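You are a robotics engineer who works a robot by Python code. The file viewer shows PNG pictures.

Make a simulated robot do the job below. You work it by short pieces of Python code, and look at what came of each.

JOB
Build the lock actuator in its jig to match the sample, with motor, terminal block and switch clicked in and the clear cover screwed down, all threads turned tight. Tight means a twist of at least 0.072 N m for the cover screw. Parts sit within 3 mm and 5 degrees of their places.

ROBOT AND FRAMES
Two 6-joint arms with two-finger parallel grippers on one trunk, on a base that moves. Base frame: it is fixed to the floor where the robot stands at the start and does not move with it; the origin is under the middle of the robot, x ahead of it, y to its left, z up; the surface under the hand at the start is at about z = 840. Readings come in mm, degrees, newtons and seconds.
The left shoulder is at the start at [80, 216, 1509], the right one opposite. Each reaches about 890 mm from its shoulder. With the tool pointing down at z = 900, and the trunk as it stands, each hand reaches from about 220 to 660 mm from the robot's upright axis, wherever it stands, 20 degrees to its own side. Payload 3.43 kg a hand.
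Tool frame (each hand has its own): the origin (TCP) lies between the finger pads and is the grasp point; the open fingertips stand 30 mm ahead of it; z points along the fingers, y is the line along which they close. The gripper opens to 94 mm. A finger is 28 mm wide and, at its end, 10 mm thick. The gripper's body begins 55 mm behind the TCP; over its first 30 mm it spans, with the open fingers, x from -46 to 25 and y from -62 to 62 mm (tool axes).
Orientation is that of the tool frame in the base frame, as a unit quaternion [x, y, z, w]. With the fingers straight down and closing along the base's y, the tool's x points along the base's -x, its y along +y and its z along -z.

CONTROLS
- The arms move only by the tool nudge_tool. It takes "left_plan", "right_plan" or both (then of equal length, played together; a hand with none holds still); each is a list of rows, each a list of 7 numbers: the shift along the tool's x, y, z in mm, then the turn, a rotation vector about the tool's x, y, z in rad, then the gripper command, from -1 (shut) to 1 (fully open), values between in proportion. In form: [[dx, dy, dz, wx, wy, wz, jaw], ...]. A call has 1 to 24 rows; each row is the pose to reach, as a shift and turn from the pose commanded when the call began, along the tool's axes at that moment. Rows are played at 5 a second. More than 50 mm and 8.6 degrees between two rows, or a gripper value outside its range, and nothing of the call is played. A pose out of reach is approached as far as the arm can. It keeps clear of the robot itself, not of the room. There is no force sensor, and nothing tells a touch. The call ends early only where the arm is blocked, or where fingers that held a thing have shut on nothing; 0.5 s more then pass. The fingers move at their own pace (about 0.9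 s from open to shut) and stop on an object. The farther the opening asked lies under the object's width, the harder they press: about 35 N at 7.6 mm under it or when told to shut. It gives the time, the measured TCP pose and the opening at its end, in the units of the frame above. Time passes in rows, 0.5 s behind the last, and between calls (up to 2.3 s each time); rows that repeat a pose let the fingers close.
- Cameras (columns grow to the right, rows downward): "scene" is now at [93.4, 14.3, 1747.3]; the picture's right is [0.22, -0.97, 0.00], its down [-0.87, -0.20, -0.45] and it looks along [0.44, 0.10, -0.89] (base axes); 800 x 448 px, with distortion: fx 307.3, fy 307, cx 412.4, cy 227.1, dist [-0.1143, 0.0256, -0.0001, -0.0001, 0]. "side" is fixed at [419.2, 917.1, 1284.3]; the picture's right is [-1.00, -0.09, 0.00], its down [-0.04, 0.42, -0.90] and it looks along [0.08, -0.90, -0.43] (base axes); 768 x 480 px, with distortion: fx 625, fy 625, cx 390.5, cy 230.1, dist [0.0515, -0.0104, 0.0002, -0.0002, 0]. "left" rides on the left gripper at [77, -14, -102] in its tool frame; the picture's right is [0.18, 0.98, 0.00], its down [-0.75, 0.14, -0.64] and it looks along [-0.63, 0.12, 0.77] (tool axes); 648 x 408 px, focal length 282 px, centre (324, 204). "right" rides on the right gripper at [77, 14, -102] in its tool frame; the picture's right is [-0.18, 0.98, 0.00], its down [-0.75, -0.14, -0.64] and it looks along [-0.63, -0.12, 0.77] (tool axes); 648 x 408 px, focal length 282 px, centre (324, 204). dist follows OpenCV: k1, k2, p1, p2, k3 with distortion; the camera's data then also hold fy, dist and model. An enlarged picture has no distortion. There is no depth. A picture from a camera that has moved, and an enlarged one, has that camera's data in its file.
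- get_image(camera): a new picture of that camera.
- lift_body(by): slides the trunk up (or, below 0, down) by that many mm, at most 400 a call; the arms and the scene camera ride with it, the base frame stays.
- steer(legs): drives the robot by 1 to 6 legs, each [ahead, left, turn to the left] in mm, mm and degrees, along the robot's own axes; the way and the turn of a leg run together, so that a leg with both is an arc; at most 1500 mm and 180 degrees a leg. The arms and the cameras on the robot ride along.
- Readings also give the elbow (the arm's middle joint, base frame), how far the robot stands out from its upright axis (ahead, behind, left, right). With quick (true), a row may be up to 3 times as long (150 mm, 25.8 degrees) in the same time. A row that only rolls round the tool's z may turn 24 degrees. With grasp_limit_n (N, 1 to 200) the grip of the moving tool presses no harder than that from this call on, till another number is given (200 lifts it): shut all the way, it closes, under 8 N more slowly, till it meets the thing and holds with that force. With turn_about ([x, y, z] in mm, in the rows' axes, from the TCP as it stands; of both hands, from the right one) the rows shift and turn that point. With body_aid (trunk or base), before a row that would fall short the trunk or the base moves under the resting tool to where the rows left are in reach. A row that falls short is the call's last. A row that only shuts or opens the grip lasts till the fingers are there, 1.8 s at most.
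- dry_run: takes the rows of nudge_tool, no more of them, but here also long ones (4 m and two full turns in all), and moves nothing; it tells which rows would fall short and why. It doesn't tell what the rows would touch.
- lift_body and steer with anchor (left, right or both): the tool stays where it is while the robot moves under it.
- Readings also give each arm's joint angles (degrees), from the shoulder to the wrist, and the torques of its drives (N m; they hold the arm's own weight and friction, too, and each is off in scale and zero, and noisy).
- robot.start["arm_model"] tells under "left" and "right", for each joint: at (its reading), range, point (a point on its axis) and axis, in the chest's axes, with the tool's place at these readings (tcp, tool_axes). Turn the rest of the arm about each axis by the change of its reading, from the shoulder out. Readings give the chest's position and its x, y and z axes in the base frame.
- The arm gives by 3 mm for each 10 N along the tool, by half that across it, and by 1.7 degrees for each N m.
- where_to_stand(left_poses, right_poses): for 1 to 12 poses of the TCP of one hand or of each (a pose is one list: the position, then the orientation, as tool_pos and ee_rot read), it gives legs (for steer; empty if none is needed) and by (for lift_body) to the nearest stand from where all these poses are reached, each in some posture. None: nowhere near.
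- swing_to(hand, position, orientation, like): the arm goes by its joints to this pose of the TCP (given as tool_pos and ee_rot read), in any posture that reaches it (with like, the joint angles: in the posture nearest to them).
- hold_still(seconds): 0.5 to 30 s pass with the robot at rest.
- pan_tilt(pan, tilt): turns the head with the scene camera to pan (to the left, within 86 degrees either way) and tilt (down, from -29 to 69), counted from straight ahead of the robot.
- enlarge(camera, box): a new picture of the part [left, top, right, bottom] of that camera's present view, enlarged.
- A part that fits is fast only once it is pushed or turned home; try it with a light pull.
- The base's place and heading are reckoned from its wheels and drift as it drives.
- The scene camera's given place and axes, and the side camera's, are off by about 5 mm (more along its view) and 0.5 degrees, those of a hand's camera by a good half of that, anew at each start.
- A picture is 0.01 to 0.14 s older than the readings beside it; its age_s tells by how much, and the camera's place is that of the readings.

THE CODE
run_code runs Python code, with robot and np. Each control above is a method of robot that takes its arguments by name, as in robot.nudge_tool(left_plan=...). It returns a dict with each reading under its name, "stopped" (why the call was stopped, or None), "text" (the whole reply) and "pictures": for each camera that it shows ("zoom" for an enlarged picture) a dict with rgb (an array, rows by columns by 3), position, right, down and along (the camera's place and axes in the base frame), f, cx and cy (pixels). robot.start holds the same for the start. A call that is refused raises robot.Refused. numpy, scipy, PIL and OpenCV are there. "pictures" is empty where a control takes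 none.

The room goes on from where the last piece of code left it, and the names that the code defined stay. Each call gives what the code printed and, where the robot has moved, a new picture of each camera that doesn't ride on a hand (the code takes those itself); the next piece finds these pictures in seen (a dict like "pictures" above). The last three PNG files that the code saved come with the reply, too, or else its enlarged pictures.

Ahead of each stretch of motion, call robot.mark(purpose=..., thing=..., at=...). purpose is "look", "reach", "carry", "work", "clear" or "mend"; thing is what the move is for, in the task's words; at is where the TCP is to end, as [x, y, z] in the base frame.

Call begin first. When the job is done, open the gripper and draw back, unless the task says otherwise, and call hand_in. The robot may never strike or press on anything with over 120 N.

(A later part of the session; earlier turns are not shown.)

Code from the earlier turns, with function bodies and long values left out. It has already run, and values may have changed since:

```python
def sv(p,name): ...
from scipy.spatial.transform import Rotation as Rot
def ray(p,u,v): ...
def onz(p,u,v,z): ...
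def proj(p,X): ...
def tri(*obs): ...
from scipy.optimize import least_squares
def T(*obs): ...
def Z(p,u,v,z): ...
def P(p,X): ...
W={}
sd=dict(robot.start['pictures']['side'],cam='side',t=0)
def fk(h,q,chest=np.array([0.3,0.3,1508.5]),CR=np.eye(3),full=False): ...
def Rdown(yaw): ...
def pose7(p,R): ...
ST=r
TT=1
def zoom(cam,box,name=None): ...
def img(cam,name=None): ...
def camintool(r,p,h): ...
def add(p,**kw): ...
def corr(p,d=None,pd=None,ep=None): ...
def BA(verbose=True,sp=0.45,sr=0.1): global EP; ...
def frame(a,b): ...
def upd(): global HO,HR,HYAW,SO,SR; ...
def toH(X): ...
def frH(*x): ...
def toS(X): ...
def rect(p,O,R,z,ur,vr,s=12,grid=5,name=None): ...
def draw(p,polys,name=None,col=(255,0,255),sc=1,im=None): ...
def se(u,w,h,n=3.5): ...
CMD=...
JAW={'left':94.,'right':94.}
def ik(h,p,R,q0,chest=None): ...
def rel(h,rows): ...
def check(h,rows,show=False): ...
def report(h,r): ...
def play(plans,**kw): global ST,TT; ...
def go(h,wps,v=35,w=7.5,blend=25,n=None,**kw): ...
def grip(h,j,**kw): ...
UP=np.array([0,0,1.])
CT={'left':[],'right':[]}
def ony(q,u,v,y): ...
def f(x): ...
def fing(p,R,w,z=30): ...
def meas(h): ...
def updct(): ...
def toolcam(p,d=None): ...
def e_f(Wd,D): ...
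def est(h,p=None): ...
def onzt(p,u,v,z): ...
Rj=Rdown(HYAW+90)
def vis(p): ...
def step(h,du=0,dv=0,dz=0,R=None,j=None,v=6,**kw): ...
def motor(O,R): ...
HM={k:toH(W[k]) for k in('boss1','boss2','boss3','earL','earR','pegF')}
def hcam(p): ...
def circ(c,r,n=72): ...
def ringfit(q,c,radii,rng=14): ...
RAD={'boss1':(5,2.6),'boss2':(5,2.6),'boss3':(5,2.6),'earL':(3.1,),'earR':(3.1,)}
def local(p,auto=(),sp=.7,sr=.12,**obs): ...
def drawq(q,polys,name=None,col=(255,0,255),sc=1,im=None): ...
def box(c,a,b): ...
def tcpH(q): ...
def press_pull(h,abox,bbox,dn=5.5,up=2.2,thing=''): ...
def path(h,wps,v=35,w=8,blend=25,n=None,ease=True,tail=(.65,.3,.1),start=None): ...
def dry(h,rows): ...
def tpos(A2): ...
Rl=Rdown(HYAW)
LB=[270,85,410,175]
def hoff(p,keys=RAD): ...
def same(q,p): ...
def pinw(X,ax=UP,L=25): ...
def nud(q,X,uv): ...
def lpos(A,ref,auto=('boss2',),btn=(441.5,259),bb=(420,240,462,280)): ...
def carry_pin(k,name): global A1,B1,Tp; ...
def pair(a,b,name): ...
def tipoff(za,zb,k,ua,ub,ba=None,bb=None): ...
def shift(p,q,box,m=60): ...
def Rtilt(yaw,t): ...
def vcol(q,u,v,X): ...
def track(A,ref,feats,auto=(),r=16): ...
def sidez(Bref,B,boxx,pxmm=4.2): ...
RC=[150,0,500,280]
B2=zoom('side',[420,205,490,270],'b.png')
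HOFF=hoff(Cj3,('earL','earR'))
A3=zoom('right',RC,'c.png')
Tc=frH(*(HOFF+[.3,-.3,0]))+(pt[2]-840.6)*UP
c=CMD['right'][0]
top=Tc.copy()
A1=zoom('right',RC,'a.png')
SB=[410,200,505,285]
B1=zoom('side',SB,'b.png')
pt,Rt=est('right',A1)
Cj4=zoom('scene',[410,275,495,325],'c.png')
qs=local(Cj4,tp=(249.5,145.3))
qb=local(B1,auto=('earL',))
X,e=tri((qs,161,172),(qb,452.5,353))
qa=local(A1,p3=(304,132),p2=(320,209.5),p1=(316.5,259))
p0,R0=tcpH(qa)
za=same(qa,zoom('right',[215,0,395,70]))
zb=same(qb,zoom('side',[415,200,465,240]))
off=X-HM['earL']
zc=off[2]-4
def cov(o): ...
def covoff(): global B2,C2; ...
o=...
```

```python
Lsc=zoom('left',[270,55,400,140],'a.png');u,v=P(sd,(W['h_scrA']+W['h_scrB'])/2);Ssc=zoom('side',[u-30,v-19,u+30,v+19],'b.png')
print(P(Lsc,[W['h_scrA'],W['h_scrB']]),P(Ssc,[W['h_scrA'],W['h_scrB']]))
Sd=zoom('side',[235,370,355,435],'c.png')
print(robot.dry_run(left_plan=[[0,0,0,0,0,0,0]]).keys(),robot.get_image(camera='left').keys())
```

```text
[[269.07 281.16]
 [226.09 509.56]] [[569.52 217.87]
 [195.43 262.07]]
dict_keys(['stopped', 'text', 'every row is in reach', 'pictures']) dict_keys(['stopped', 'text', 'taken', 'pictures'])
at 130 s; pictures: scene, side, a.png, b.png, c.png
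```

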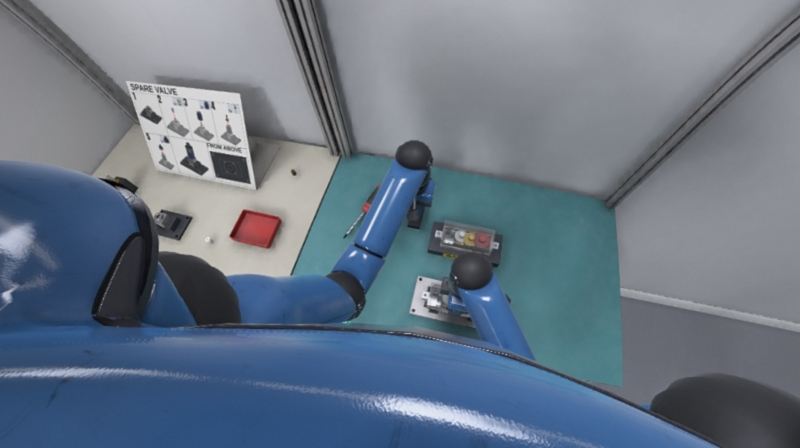

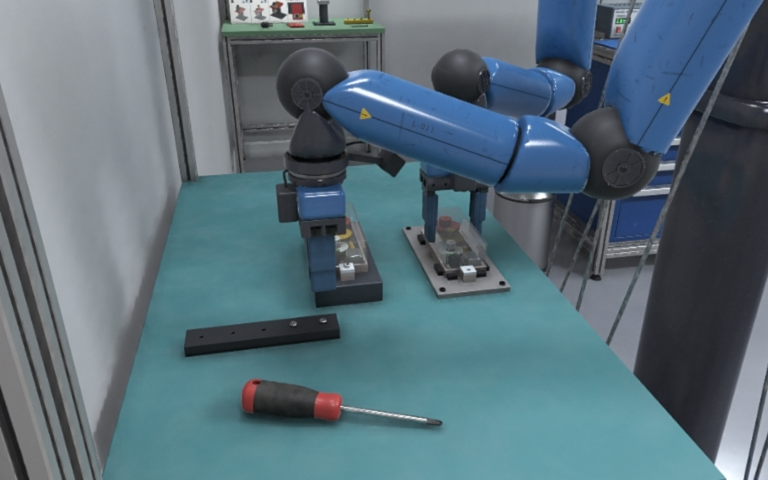

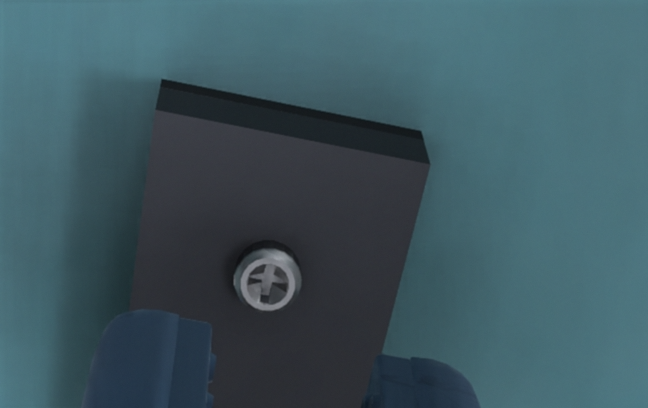

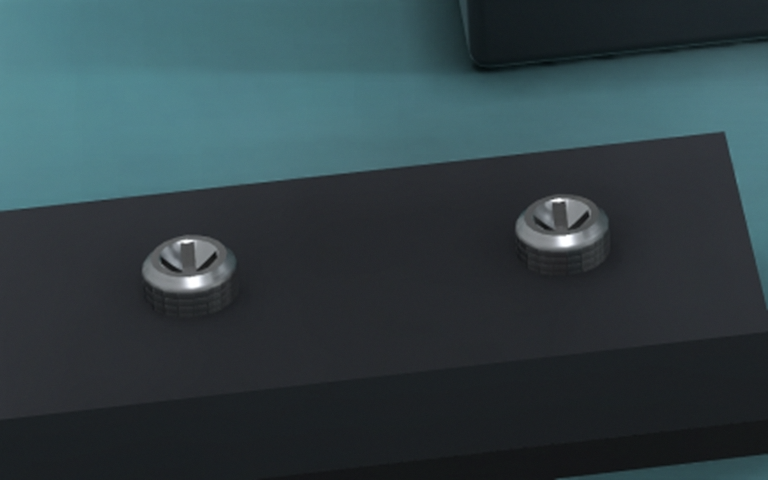

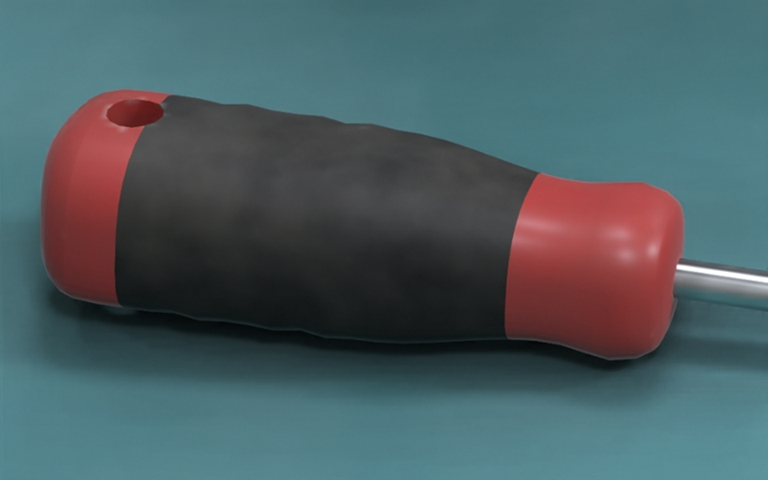

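```python
sA,e=T((Lsc,267.5,283),(Ssc,562,214));sB=Z(Ssc,189.5,255,sA[2]);print(sA,e,sB)
c=CMD['right'][0]+0.8*UP;Rc_=CMD['right'][1]
robot.mark(purpose='clear',thing='clear cover',at=list(c))
Rpk=Rtilt(HYAW+90,-15);Ppk=frH(215,35,85)
rr=path('right',[(c+34*UP,None,None),(c+HR@[60,10,38],None,None),(Ppk,Rpk,70)],v=30,blend=12,n=16,start=(c,Rc_,70))
SX=7.5;Gs=sA-Rj@[SX,0,26.4]
rl=path('left',[(Gs+22*UP,Rj,17),(Gs+7*UP,None,None)],v=20,blend=8,n=16)
print(Rpk[:,2],check('right',rr),check('left',rl))
if dry('left',rl):
    play({'right':[(c,Rc_,0),(c,Rc_,70)]})
    robot.mark(purpose='reach',thing='first cover screw',at=list(Gs))
    play({'left':rl,'right':rr})
    A2=zoom('left',LB,'a.png');pt,Rt=est('left',A2);print(pt-CMD['left'][0],Rt.T@(sA-pt));CT['left'].append(camintool(ST,A2,'left'))
    u,v=P(sd,sA);SS=[u-30,v-25,u+30,v+13];B2=zoom('side',SS,'b.png')
    Cj3=zoom('scene',[420,275,495,325],'c.png')
```

```text
[555.53 277.33 858.74] [0.26, 0.26] [590.37 287.18 858.74]
12 [ 482.62 -109.84  945.55] [  17.4  -14.7    0.   127.1   13.9 -115.6 -101.5] 0.0 -0.6
13 [ 487.86 -120.74  945.6 ] [  20.7  -13.6    0.   126.    15.  -116.7 -104.2] 0.0 -1.7
14 [ 490.27 -125.78  945.63] [  22.1  -13.1    0.   125.4   15.5 -117.1 -105.4] 0.0 -2.1
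15 [ 491.08 -127.45  945.64] [  22.6  -12.9    0.   125.2   15.6 -117.3 -105.8] 0.0 -2.3
[-0.07  0.25 -0.97] (np.float64(0.0), np.float64(-2.3), array([  22.6,  -12.9,    0. ,  125.2,   15.6, -117.3, -105.8])) (np.float64(0.0), np.float64(6.2), array([ -13.6,   12.3,    0. ,   88.8,    0. , -101.1,  103.5]))
every row is in reach
right t 130.5 TT 77 cmd [396.54  69.02 906.89] err [ 0.06  1.18 -0.19] rot [ 0.16  0.02 -0.09] w 70.2 q [-38.7, -13.1, 0.0, 119.7, 0.1, -106.4, -50.8] tau [-0.15, 4.78, 0.53, 5.92, 0.05, 0.08, 0.21] trunk 90.0 
left t 133.7 TT 78 cmd [553.42 284.53 892.14] err [ 0.88 -1.43  6.46] rot [ 0.09 -0.07 -0.08] w 18.0 q [-13.7, 12.5, 0.0, 89.7, -0.1, -102.1, 103.4] tau [-0.34, 16.99, -0.32, 6.68, 0.01, 0.11, -0.04] trunk 90.0 
right t 133.7 TT 78 cmd [ 491.08 -127.45  945.64] err [-7.88 17.05 -1.34] rot [-1.71 -0.52  0.02] w 70.2 q [17.4, -14.7, 0.0, 126.9, 14.0, -115.5, -101.6] tau [-0.88, 4.55, 1.09, 6.03, 0.17, 0.12, 0.23] trunk 90.0 
[ 0.58 -1.73  6.29] [ 5.71  0.17 39.69]
at 134 s; pictures: scene, side, a.png, b.png, c.png
```

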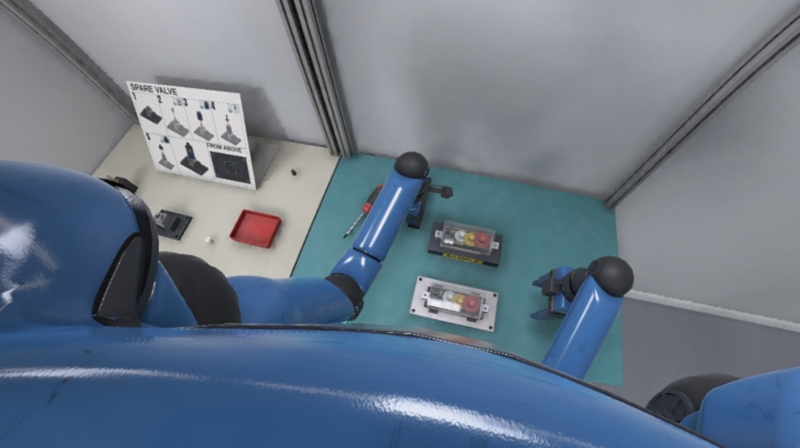

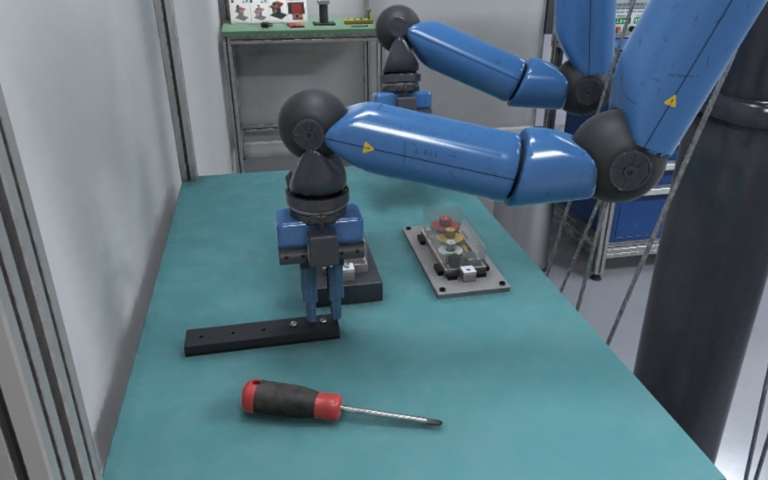

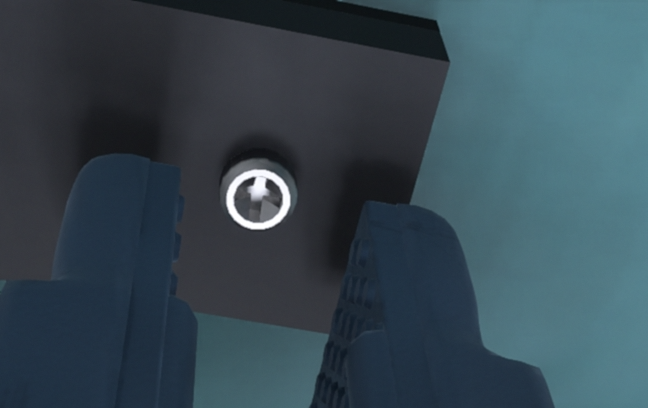

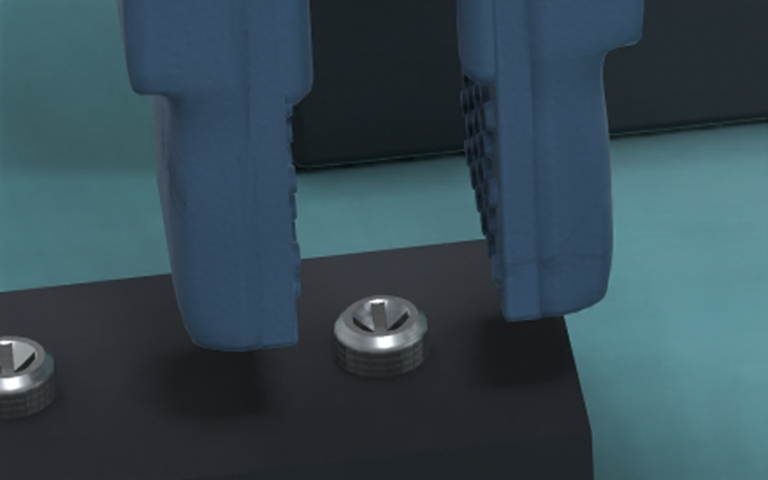

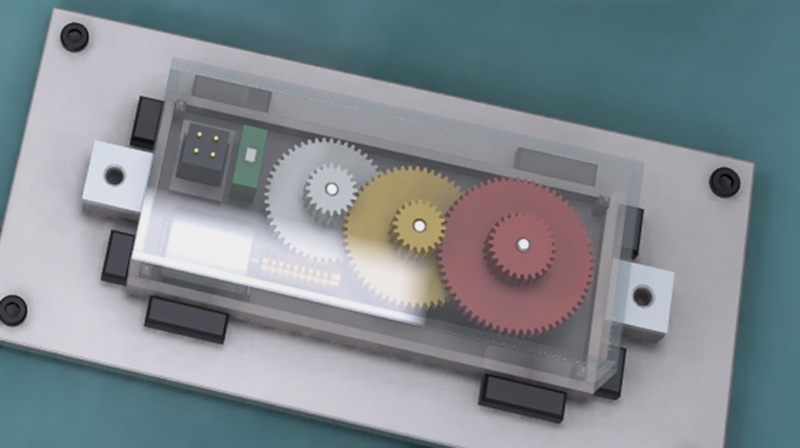

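```python
print(ST['text'][-600:]);print([k for k in ST.keys()])
print(rl[12][0],rl[13][0],est('left')[0]);print(rr[12][0],est('right')[0],Rot.from_matrix(est('right')[1]@rr[12][1].T).as_rotvec(degrees=True))
img('right','a.png');
```

```text
0.23]
right_elbow: [188.2, -150.4, 1057.8]
right hand out of reach, approached as far as the arm can: row 14 (row 14: joint 5 at its end (1 is at the shoulder); short by 11.0 mm and 1.0 degrees)
left joints allow a turn about the tool's z of: [270.0, -60.0]
right joints allow a turn about the tool's z of: [270.0, -70.0]
trunk travel left (down, up): [-750.0, 90.0]
robot x, y, heading: [106.7, 33.0, 16.4]
stands out: [549.0, 408.0, 366.0, 371.0]
chest position: [105.6, 32.5, 1418.3]
chest axes: [[0.9588, 0.284, -0.0002], [-0.284, 0.9588, 0.0], [0.0002, 0.0001, 1.0]]
head pan, tilt: [12.8, 63.2]
['stopped', 'text', 't', 'left_tool_pos', 'left_ee_rot', 'left_width', 'left_joint angles', 'left_joint torques', 'left_elbow', 'right_tool_pos', 'right_ee_rot', 'right_width', 'right_joint angles', 'right_joint torques', 'right_elbow', 'right hand out of reach, approached as far as the arm can', "left joints allow a turn about the tool's z of", "right joints allow a turn about the tool's z of", 'trunk travel left (down, up)', 'robot x, y, heading', 'stands out', 'chest position', 'chest axes', 'head pan, tilt', 'pictures']
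[553.45 284.39 906.95] [553.42 284.53 899.22] [554.   282.8  898.43]
[ 482.62 -109.84  945.55] [ 482.48 -110.45  943.59] [0.05 0.04 0.  ]
at 134 s; pictures: a.png
```

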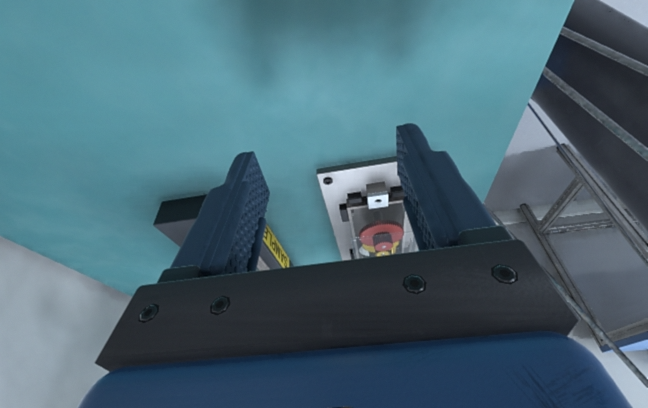

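```python
CMD['left']=[rl[13][0].copy(),Rj.copy()];CMD['right']=[rr[12][0]+[0,-.4,-1.0],rr[12][1].copy()]
print(Rot.from_matrix(rl[13][1]@Rj.T).as_rotvec(degrees=True))
def play(plans,**kw):
    global ST,TT
    n=len(next(iter(plans.values())));k=int(np.ceil(n/24));sz=int(np.ceil(n/k))
    for i in range(0,n,sz):
        r=robot.nudge_tool(**{h+'_plan':rel(h,rows[i:i+sz]) for h,rows in plans.items()},**kw)
        ST=r;TT+=1
        for h,rows in plans.items():
            p,R,j=rows[i:i+sz][-1];CMD[h]=[p.copy(),R.copy()];JAW[h]=j;report(h,r)
        odd=[k for k in r if 'reach' in k or 'short' in k or 'block' in k]
        if r['stopped'] or odd: print(r['text']);raise RuntimeError('stopped in chunk starting %d'%i)
    return r
go('left',[(Gs+HR@[-.6,-.2,.2],None,16)],v=5,blend=0)
A2=zoom('left',LB,'a.png');pt,Rt=est('left',A2);print(pt-CMD['left'][0],Rt.T@(sA-pt));CT['left'].append(camintool(ST,A2,'left'))
B2=zoom('side',SS,'b.png')
```

```text
[ 0.  0. -0.]
left t 135.0 TT 79 cmd [553.06 285.05 885.34] err [ 1.34  0.05 -0.34] rot [ 0.09 -0.07 -0.17] w 15.2 q [-13.5, 12.4, 0.0, 87.4, -0.1, -99.8, 103.2] tau [-0.11, 16.75, -0.38, 6.77, 0.06, 0.03, 0.02] trunk 90.0 
[ 1.2  -0.2  -0.74] [ 7.62  0.89 25.84]
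at 135 s; pictures: scene, side, a.png, b.png
```

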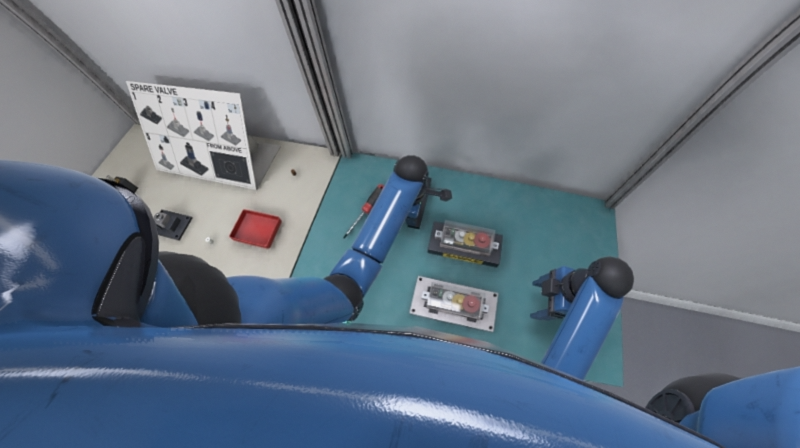

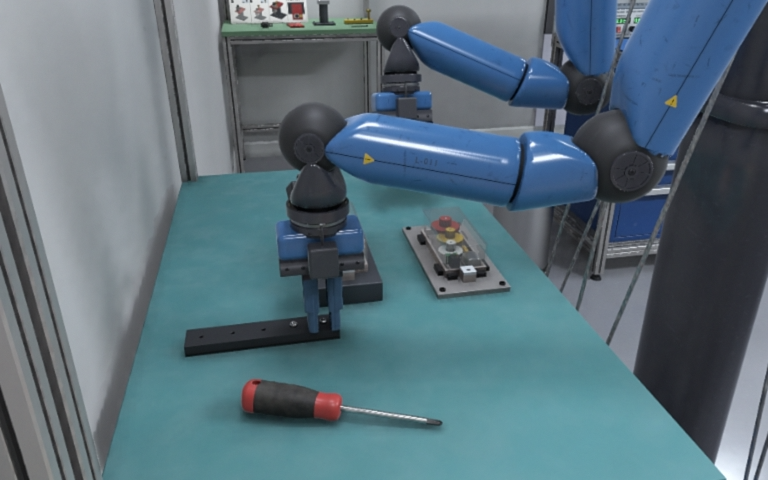

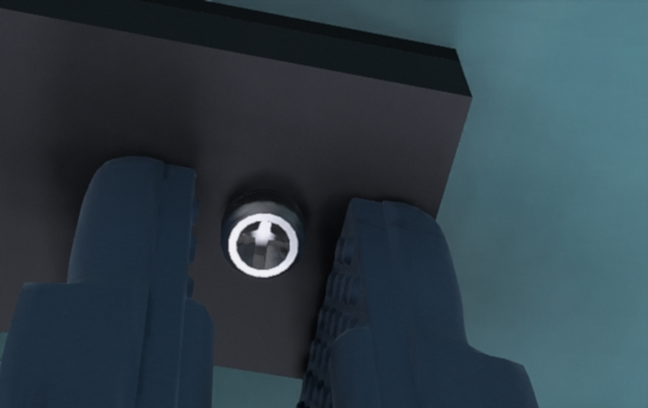

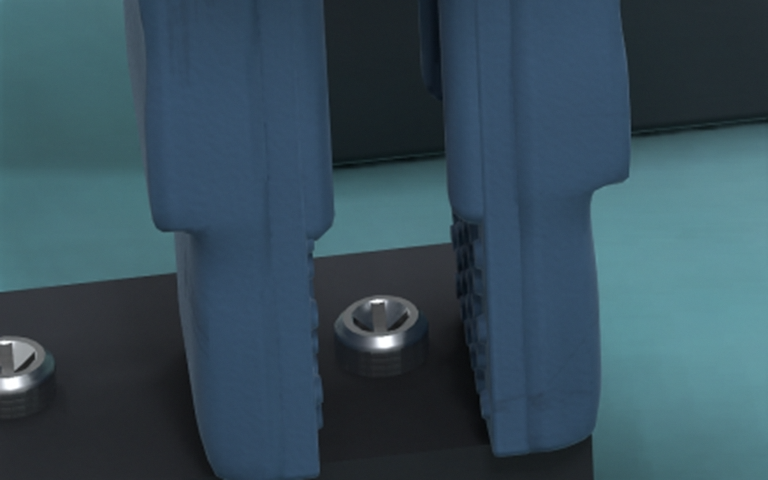

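```python
def fit_tcp(A,B,head_uv,headW,corners,R):
    """TCP from hand-cam ray to a known point and side-cam pad corners"""
    t=toolcam(A)
    def f(x):
        r=list(proj(t,R.T@(headW-x))-head_uv)
        for Xt,uv in corners: r+=list(P(B,x+R@np.array(Xt))-uv)
        return r
    s=least_squares(f,CMD[A['cam']][0]);print('fit',s.x,s.fun);return s.x
x=fit_tcp(A2,B2,(263,245),sA,[((-14,-8.5,30),(319,476)),((-14,8.5,30),(496,458))],Rt);h_t=Rt.T@(sA-x);print(h_t)
if abs(h_t[1])<.9 and h_t[2]<27:
    grip('left',0)
    A3=zoom('left',LB,'a.png')
    robot.mark(purpose='carry',thing='first cover screw',at=list(frH(-86.5,0,40)))
    step('left',0,0,19,v=5)
    A4=zoom('left',LB,'c.png');B2=zoom('side',SS,'b.png');print(shift(A3,A4,(225,205,305,285)))
```

```text
fit [553.4  285.02 885.89] [ 0.81  0.21 -0.66  1.11  1.4  -1.25]
[ 8.04  0.11 27.13]
at 135 s; pictures: none, as the robot has not moved
```

```python
c=CMD['left'][0]-.8*UP
play({'left':[(c,Rj,16),(c,Rj,0)]})
A3=zoom('left',LB,'a.png')
robot.mark(purpose='carry',thing='first cover screw',at=list(frH(-86.5,0,40)))
step('left',0,0,21,v=5)
A4=zoom('left',LB,'c.png');B2=zoom('side',SS,'b.png');print(shift(A3,A4,(225,205,305,285)))
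```

```text
left t 135.9 TT 80 cmd [553.06 285.05 884.54] err [ 2.54 -0.05 -0.24] rot [ 0.09 -0.07 -0.17] w 7.8 q [-13.5, 12.4, 0.0, 87.2, -0.1, -99.6, 103.1] tau [-0.13, 15.76, -0.46, 6.36, 0.09, 0.07, 0.05] trunk 90.0 
left t 137.4 TT 81 cmd [553.06 285.05 905.54] err [ 0.64 -0.95 -0.64] rot [ 0.09 -0.07 -0.17] w 7.8 q [-13.6, 12.6, 0.0, 90.6, -0.1, -103.3, 103.3] tau [0.05, 18.23, -0.37, 6.34, 0.01, -0.02, 0.03] trunk 90.0 
[-0.06 -0.    0.99]
at 137 s; pictures: scene, side, a.png, c.png, b.png
```

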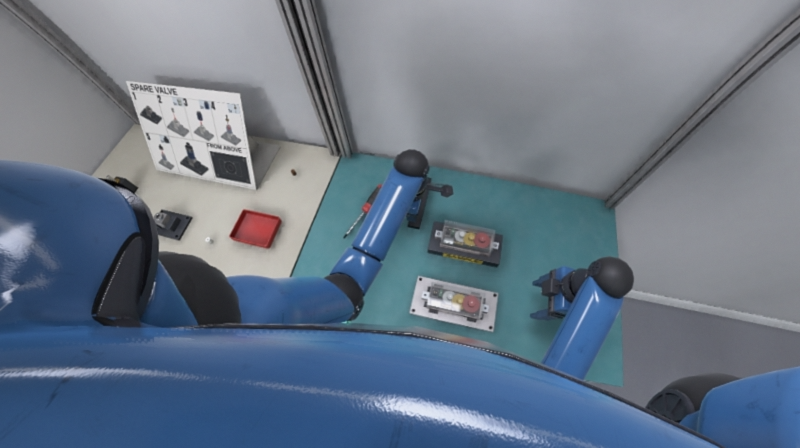

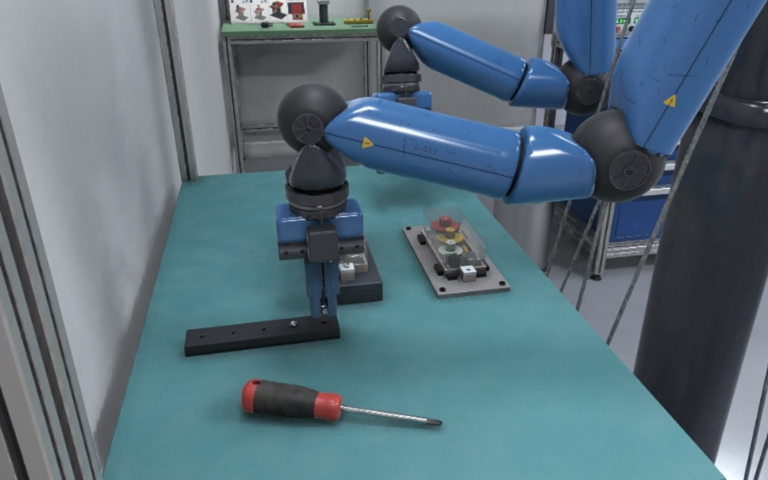

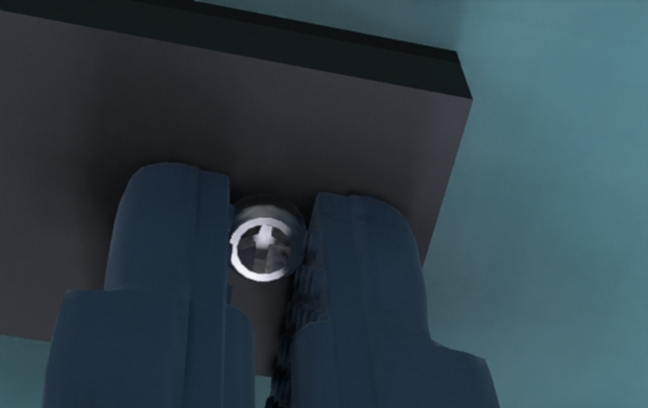

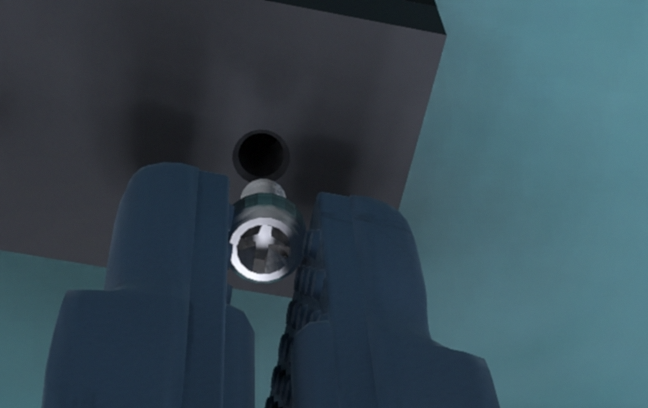

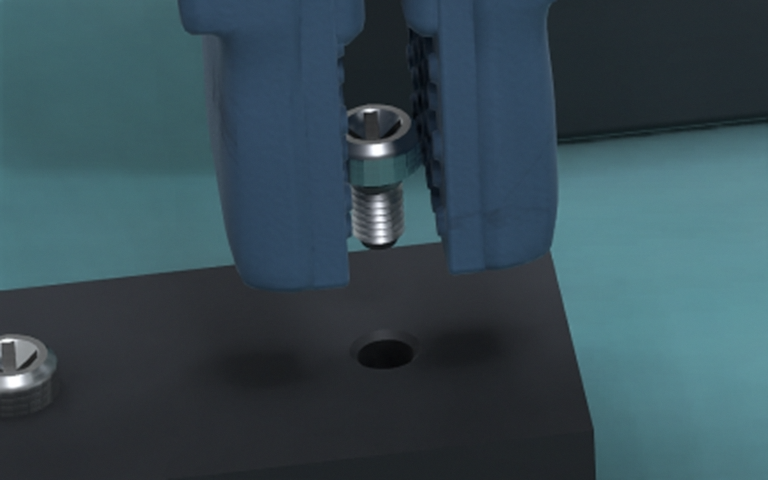

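```python
pt,Rt=est('left',A4)
print(Rt.T@(T((A4,264,250),(B2,372,123))[0]-pt),Rt.T@(T((A4,263.5,199),(B2,378,232))[0]-pt))
h_t=onzt(A4,264,250,26.3);print(h_t)
HM.update(cL=HM['earL']+[0,0,4],cR=HM['earR']+[0,0,4]);RAD.update(cL=(3.3,),cR=(3.3,))
HOFF=hoff(Cj3,('cL','cR'))
Ts=frH(*(HM['cL']+[0,0,13.5]))-Rj@h_t
go('left',[(frH(-140,120,60),None,None),(frH(-100,12,58),None,None),(Ts+9*UP,None,None),(Ts+3.5*UP+HR@[-.3,-.5,0],None,None)],v=28,blend=8)
A1=zoom('left',LB,'a.png');u,v=P(sd,frH(*HM['cL']));SL=[u-22,v-20,u+22,v+8];B1=zoom('side',SL,'b.png')
pt,Rt=est('left',A1);print(HR.T@(pt-CMD['left'][0]))
```

```text
[ 8.61  0.16 25.68] [ 8.54  0.2  37.98]
[ 7.92  0.15 26.3 ]
[[-0.22  0.14]
 [ 0.75  0.27]]
left t 139.9 TT 82 cmd [372.06 152.65 907.98] err [-2.06 -0.65 -1.28] rot [ 0.09 -0.07 -0.17] w 7.8 q [-40.3, -12.4, 0.0, 119.1, -0.1, -106.8, 130.0] tau [0.21, 5.5, -0.55, 6.71, 0.1, 0.1, -0.04] trunk 90.0 
[ 0.7  -1.73 -0.9 ]
at 140 s; pictures: scene, side, a.png, b.png
```

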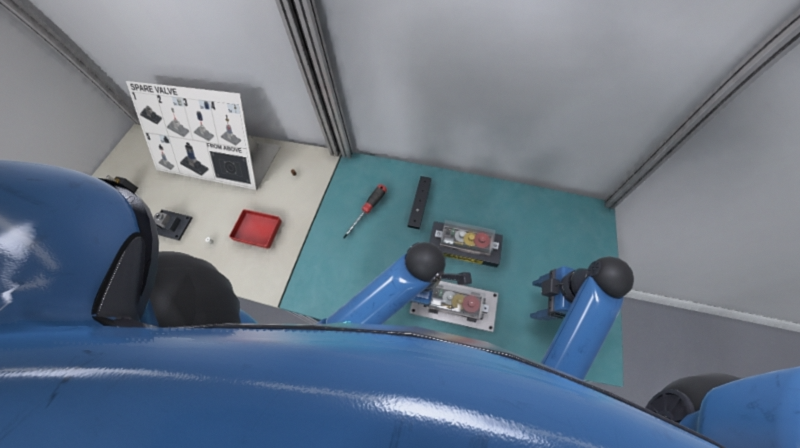

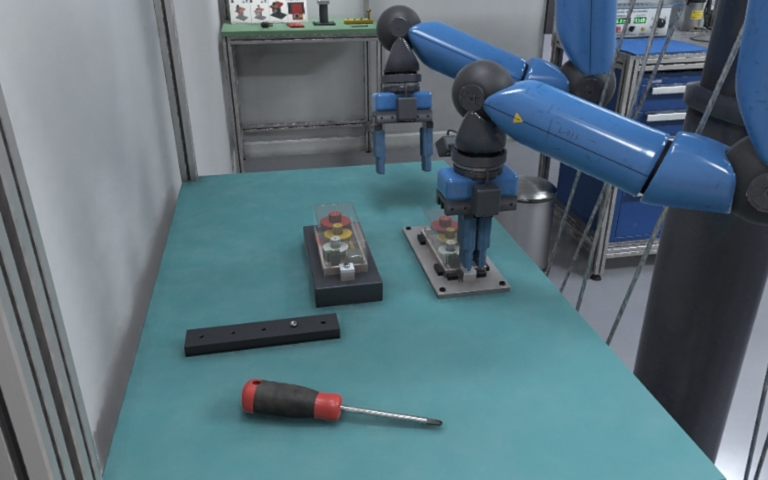

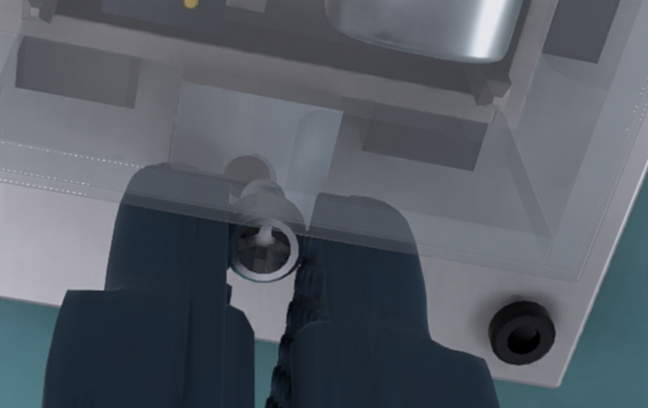

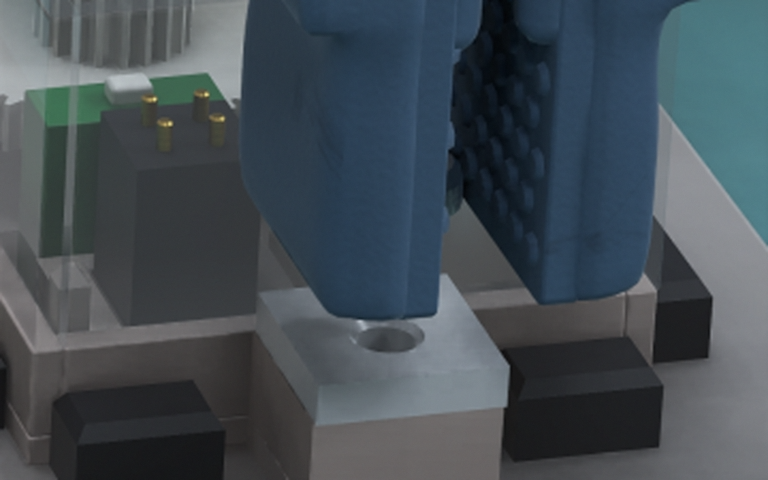

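```python
def rel_tcp(A,B,k,uvA,uvB,corners,R):
    qb=nud(hcam(B),HM[k],uvB);t=toolcam(A);RH=HR.T@R
    def f(x):
        r=list(proj(t,RH.T@(HM[k]-x))-uvA)
        for Xt,uv in corners: r+=list(proj(qb,x+RH@np.array(Xt))-uv)
        return r
    s=least_squares(f,toH(CMD[A['cam']][0]));print('fit',s.x,s.fun);return s.x,RH
tip_t=np.array([8.2,.17,39.3])
x,RH=rel_tcp(A1,B1,'cL',(249,180),(387,336),[((-14,-4.8,30),(438,317)),((-14,4.8,30),(541,305))],Rt);o=x+RH@tip_t-HM['cL'];print(o)
qa=local(A1,cL=(249,180),postN=(489,99));p0,R0=tcpH(qa);print(p0+R0@tip_t-HM['cL'])
drawq(qa,[circ(HM['cL'],2.75),circ(HM['cL'],3.4),box(HM['cL']+[1.06,0,0],18,18),HM['postF'],circ(p0+R0@tip_t+.6*UP,2.5)],'a.png',sc=1.5);
```

```text
nud [2.33 3.91]
fit [-86.48  -1.64  47.85] [-1.7  -0.84 -1.11 -0.74 -0.32  0.96]
[ 0.66 -1.79  4.49]
 local left [ 0.64  0.18  2.87 -0.06  0.   -0.18] res [-2.18 -0.82  2.05  0.93] {}
[ 1.58 -1.68  6.46]
at 140 s; pictures: a.png
```

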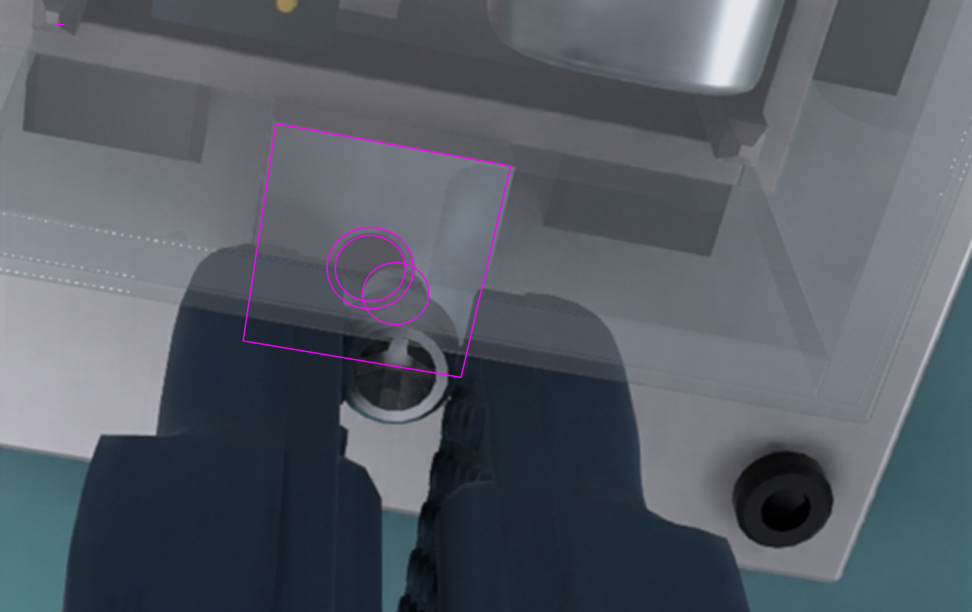

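```python
tip_t=np.array([7.92,.17,39.7])
step('left',-.1,.7,-3,v=3)
A2=zoom('left',LB,'a.png');B2=zoom('side',SL,'b.png')
def so(A2,B2):
    sa=shift(A1,A2,(165,70,350,125));sb=shift(B1,B2,(530,200,665,310),m=130);print(sa,sb)
    x,RH=rel_tcp(A2,B2,'cL',(249+sa[0],180+sa[1]),(387,336),[((-14,-4.8,30),(438+sb[0],317+sb[1])),((-14,4.8,30),(541+sb[0],305+sb[1]))],Rt);o=x+RH@tip_t-HM['cL'];print('tip',o,'in hand',shift(A1,A2,(232,240,298,285)));return o
o=so(A2,B2)
```

```text
left t 140.5 TT 83 cmd [372.7  152.94 904.98] err [-1.    0.06  1.02] rot [ 0.09 -0.07 -0.17] w 7.8 q [-40.1, -12.3, 0.0, 118.6, -0.1, -106.4, 129.8] tau [-0.48, 6.4, -0.48, 6.44, 0.01, 0.14, 0.1] trunk 90.0 
[10.83  7.21  0.96] [-0.98 -1.12  0.81]
  nud [2.33 3.91]
fit [-86.2   -1.32  47.79] [-10.26  -5.08  -4.67  -0.18  -3.9    1.51]
tip [ 0.67 -1.47  4.03] in hand [-0.03  0.02  1.  ]
at 141 s; pictures: scene, side, a.png, b.png
```

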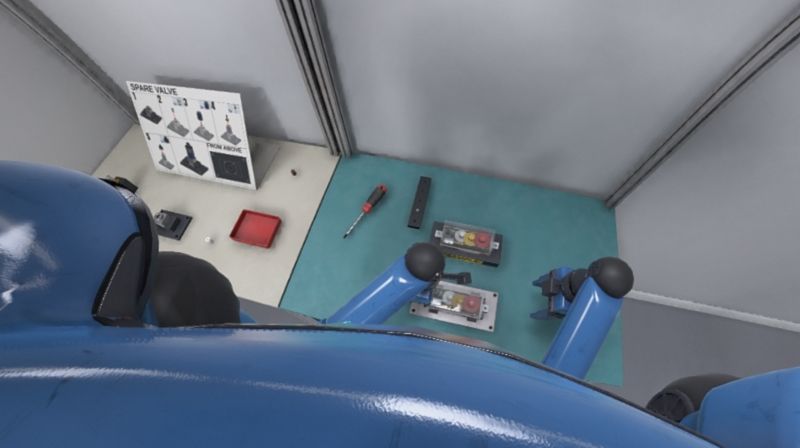

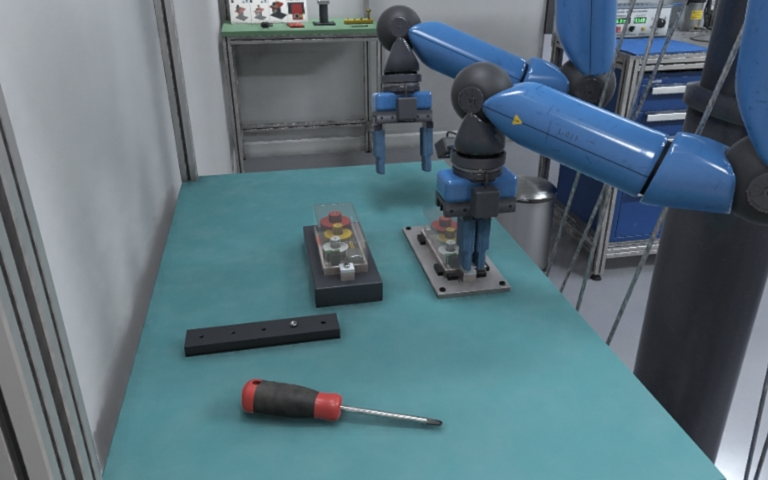

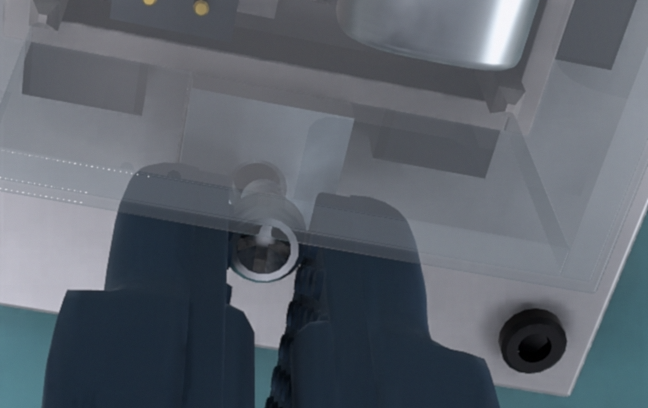

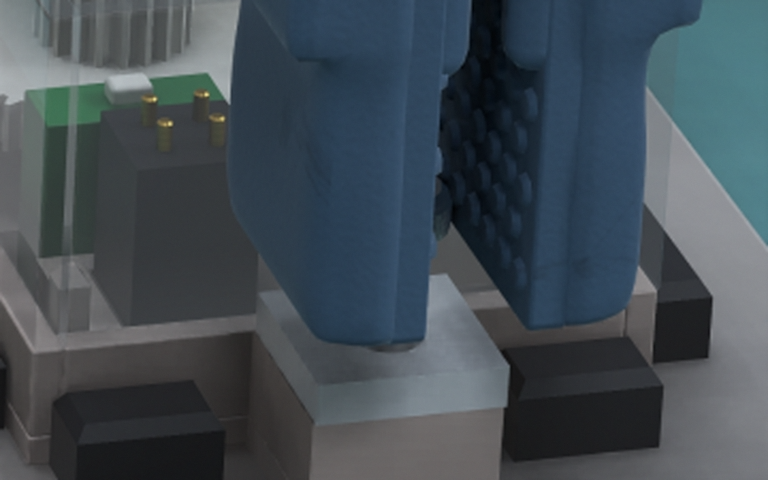

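```python
def so(A2,B2):
    sa=shift(A1,A2,(165,70,350,125));sb=shift(B1,B2,(400,60,600,230),m=160);print(sa,sb)
    x,RH=rel_tcp(A2,B2,'cL',(249+sa[0],180+sa[1]),(387,336),[((-14,-4.8,30),(438+sb[0],317+sb[1])),((-14,4.8,30),(541+sb[0],305+sb[1]))],Rt);o=x+RH@tip_t-HM['cL'];print('tip',o,'in hand',shift(A1,A2,(232,240,298,285)));return o
o=so(A2,B2)
if np.linalg.norm(o[:2])<1.1:
    step('left',-o[0]*.8,-o[1]*.8,-o[2]-4.5,v=2.5)
    A2=zoom('left',LB,'a.png');B2=zoom('side',SL,'b.png');o=so(A2,B2)
```

```text
[10.83  7.21  0.96] [-12.13  25.02   0.99]
  nud [2.33 3.91]
fit [-86.86  -0.5   45.66] [-2.26 -1.11 -1.34 -0.67 -0.57  0.98]
tip [ 0.01 -0.65  1.9 ] in hand [-0.03  0.02  1.  ]
left t 141.6 TT 84 cmd [373.2  153.09 898.59] err [-0.1  -0.79  0.21] rot [ 0.09 -0.07 -0.17] w 7.8 q [-40.1, -12.4, 0.0, 117.4, -0.1, -105.0, 129.7] tau [-0.61, 5.48, -0.25, 6.55, 0.11, 0.13, 0.11] trunk 90.0 
[  4.52 -11.89   0.8 ] [-27.23  98.12   0.95]
  nud [2.33 3.91]
fit [-90.39   0.81  40.54] [21.81 10.79  9.11 -2.38 10.03 -0.9 ]
tip [-3.53  0.66 -3.22] in hand [-0.74  0.84  0.69]
at 142 s; pictures: scene, side, a.png, b.png
```

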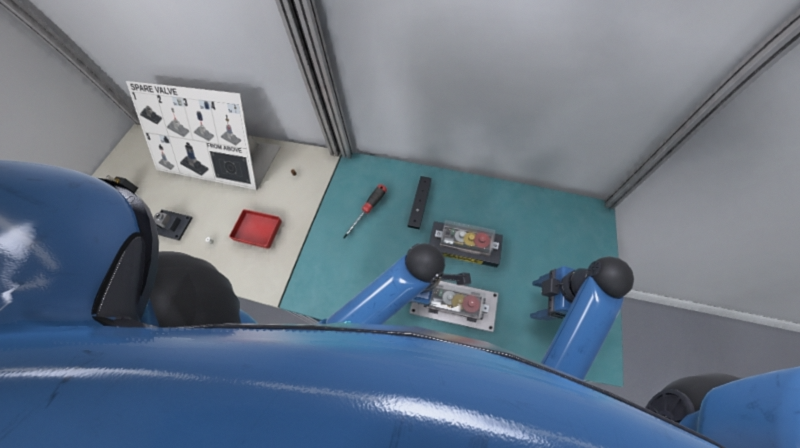

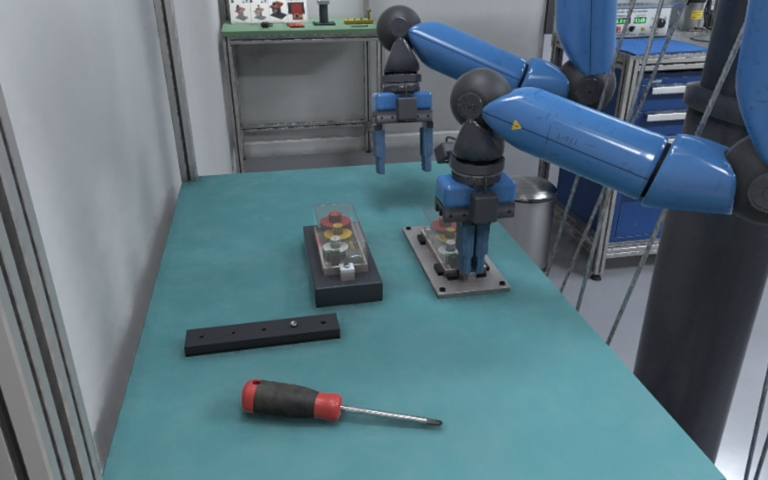

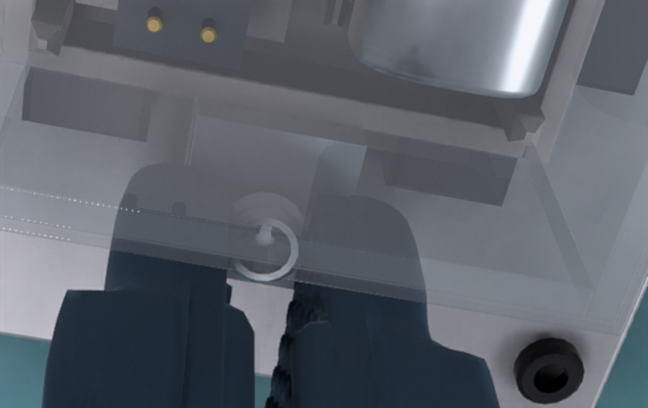

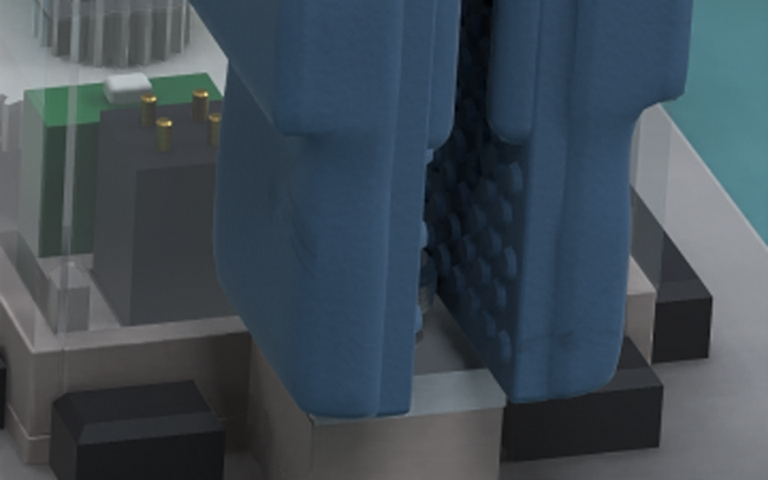

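```python
step('left',0,-.2,-2.6,v=2)
A3=zoom('left',LB,'a.png');B3=zoom('side',SL,'b.png');print(shift(B2,B3,(380,160,580,330)),shift(A2,A3,(232,215,298,285)))
```

```text
left t 142.1 TT 85 cmd [373.01 153.03 895.99] err [ 0.09 -0.73  2.71] rot [ 0.09 -0.07 -0.17] w 7.8 q [-40.0, -12.4, 0.0, 117.3, -0.1, -104.9, 129.7] tau [0.1, 4.88, -0.32, 4.33, 0.24, 0.34, -0.04] trunk 90.0 
[0.14 0.36 1.  ] [-0.05  0.02  1.  ]
at 142 s; pictures: scene, side, a.png, b.png
```

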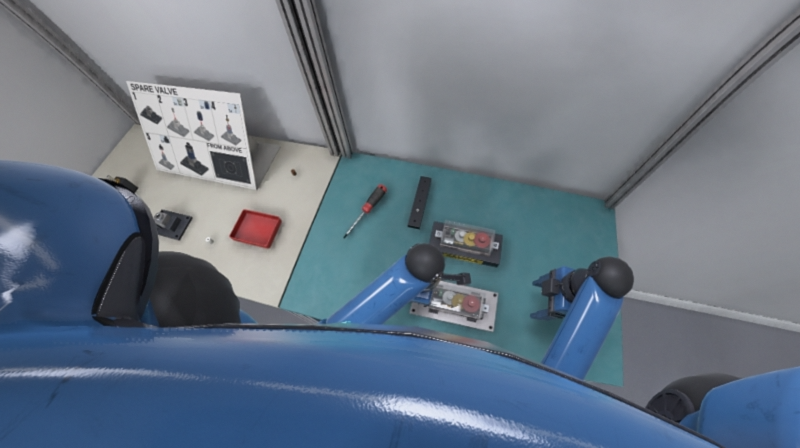

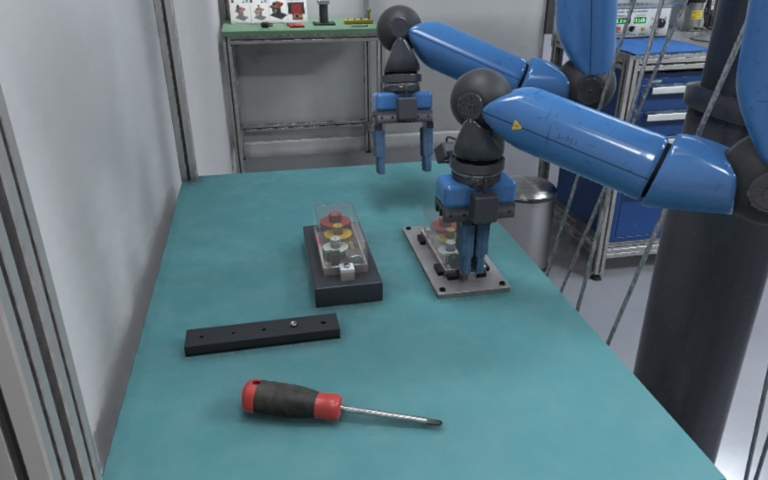

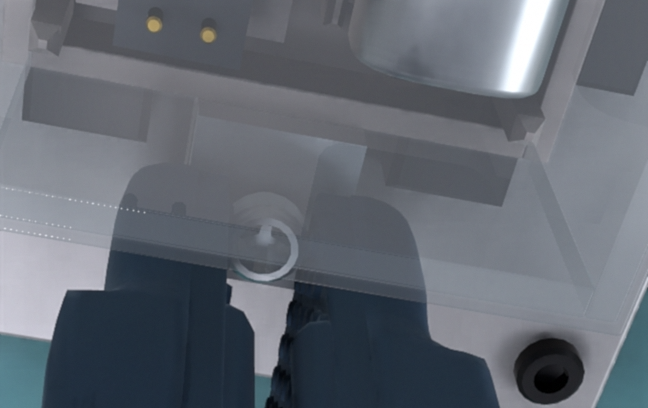

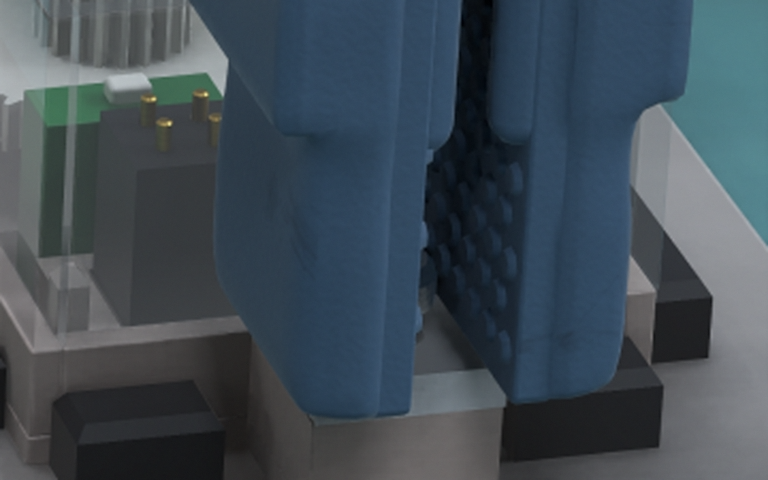

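```python
c=CMD['left'][0]+2*UP
robot.mark(purpose='clear',thing='first cover screw',at=list(c))
play({'left':[(c,Rj,0),(c,Rj,15)]})
u,v=P(sd,sB);SS=[u-30,v-25,u+30,v+13];Bs=zoom('side',[P(sd,(W['h_scrA']+W['h_scrB'])/2)[0]-30,P(sd,(W['h_scrA']+W['h_scrB'])/2)[1]-19,P(sd,(W['h_scrA']+W['h_scrB'])/2)[0]+30,P(sd,(W['h_scrA']+W['h_scrB'])/2)[1]+19])
s_=shift(Ssc,Bs,(135,228,245,322));sB=Z(Ssc,189.5+s_[0],255+s_[1],sA[2]);print(s_,sB)
Gs=sB-Rl@[SX,0,25.7]
robot.mark(purpose='reach',thing='second cover screw',at=list(Gs))
rows=path('left',[(c+HR@[-3,0,22],None,None),(frH(-135,110,62),Rdown(60),None),(Gs+25*UP,Rl,None),(Gs+6*UP,None,None)],v=30,blend=8,tail=(.6,.3))
rows+=[(Gs+d*UP,Rl,15) for d in(2.5,.7,0)]
print(check('left',rows));play({'left':rows})
A2=zoom('left',LB,'a.png');pt,Rt=est('left',A2);print(pt-CMD['left'][0],Rt.T@(sB-pt));CT['left'].append(camintool(ST,A2,'left'))
B2=zoom('side',SS);BL0=zoom('side',SL);pair(B2['rgb'],BL0['rgb'],'b.png');Cj3=zoom('scene',[420,275,495,325],'c.png')
```

```text
left t 143.0 TT 86 cmd [373.01 153.03 897.99] err [-0.21 -1.13 -0.09] rot [ 0.09 -0.07 -0.17] w 14.8 q [-40.2, -12.5, 0.0, 117.4, -0.1, -104.9, 129.8] tau [0.26, 6.43, -0.49, 6.26, 0.06, 0.13, -0.03] trunk 90.0 
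[ 2.4  -1.95  0.96] [590.21 286.83 858.74]
(np.float64(0.0), np.float64(5.2), array([-13.4,  19.6,   0. ,  77. ,   0. , -96.6,  13.2]))
left t 147.0 TT 87 cmd [597.41 288.94 884.44] err [-0.61 -2.04 -0.84] rot [ 0.16  0.49 -0.16] w 14.8 q [-13.3, 19.8, 0.0, 76.6, 0.0, -96.6, 13.1] tau [0.28, 21.18, -0.34, 6.27, 0.06, 0.12, 0.01] trunk 90.0 
[-0.18 -1.52 -0.11] [ 6.76  1.31 25.64]
at 147 s; pictures: scene, side, a.png, b.png, c.png
```

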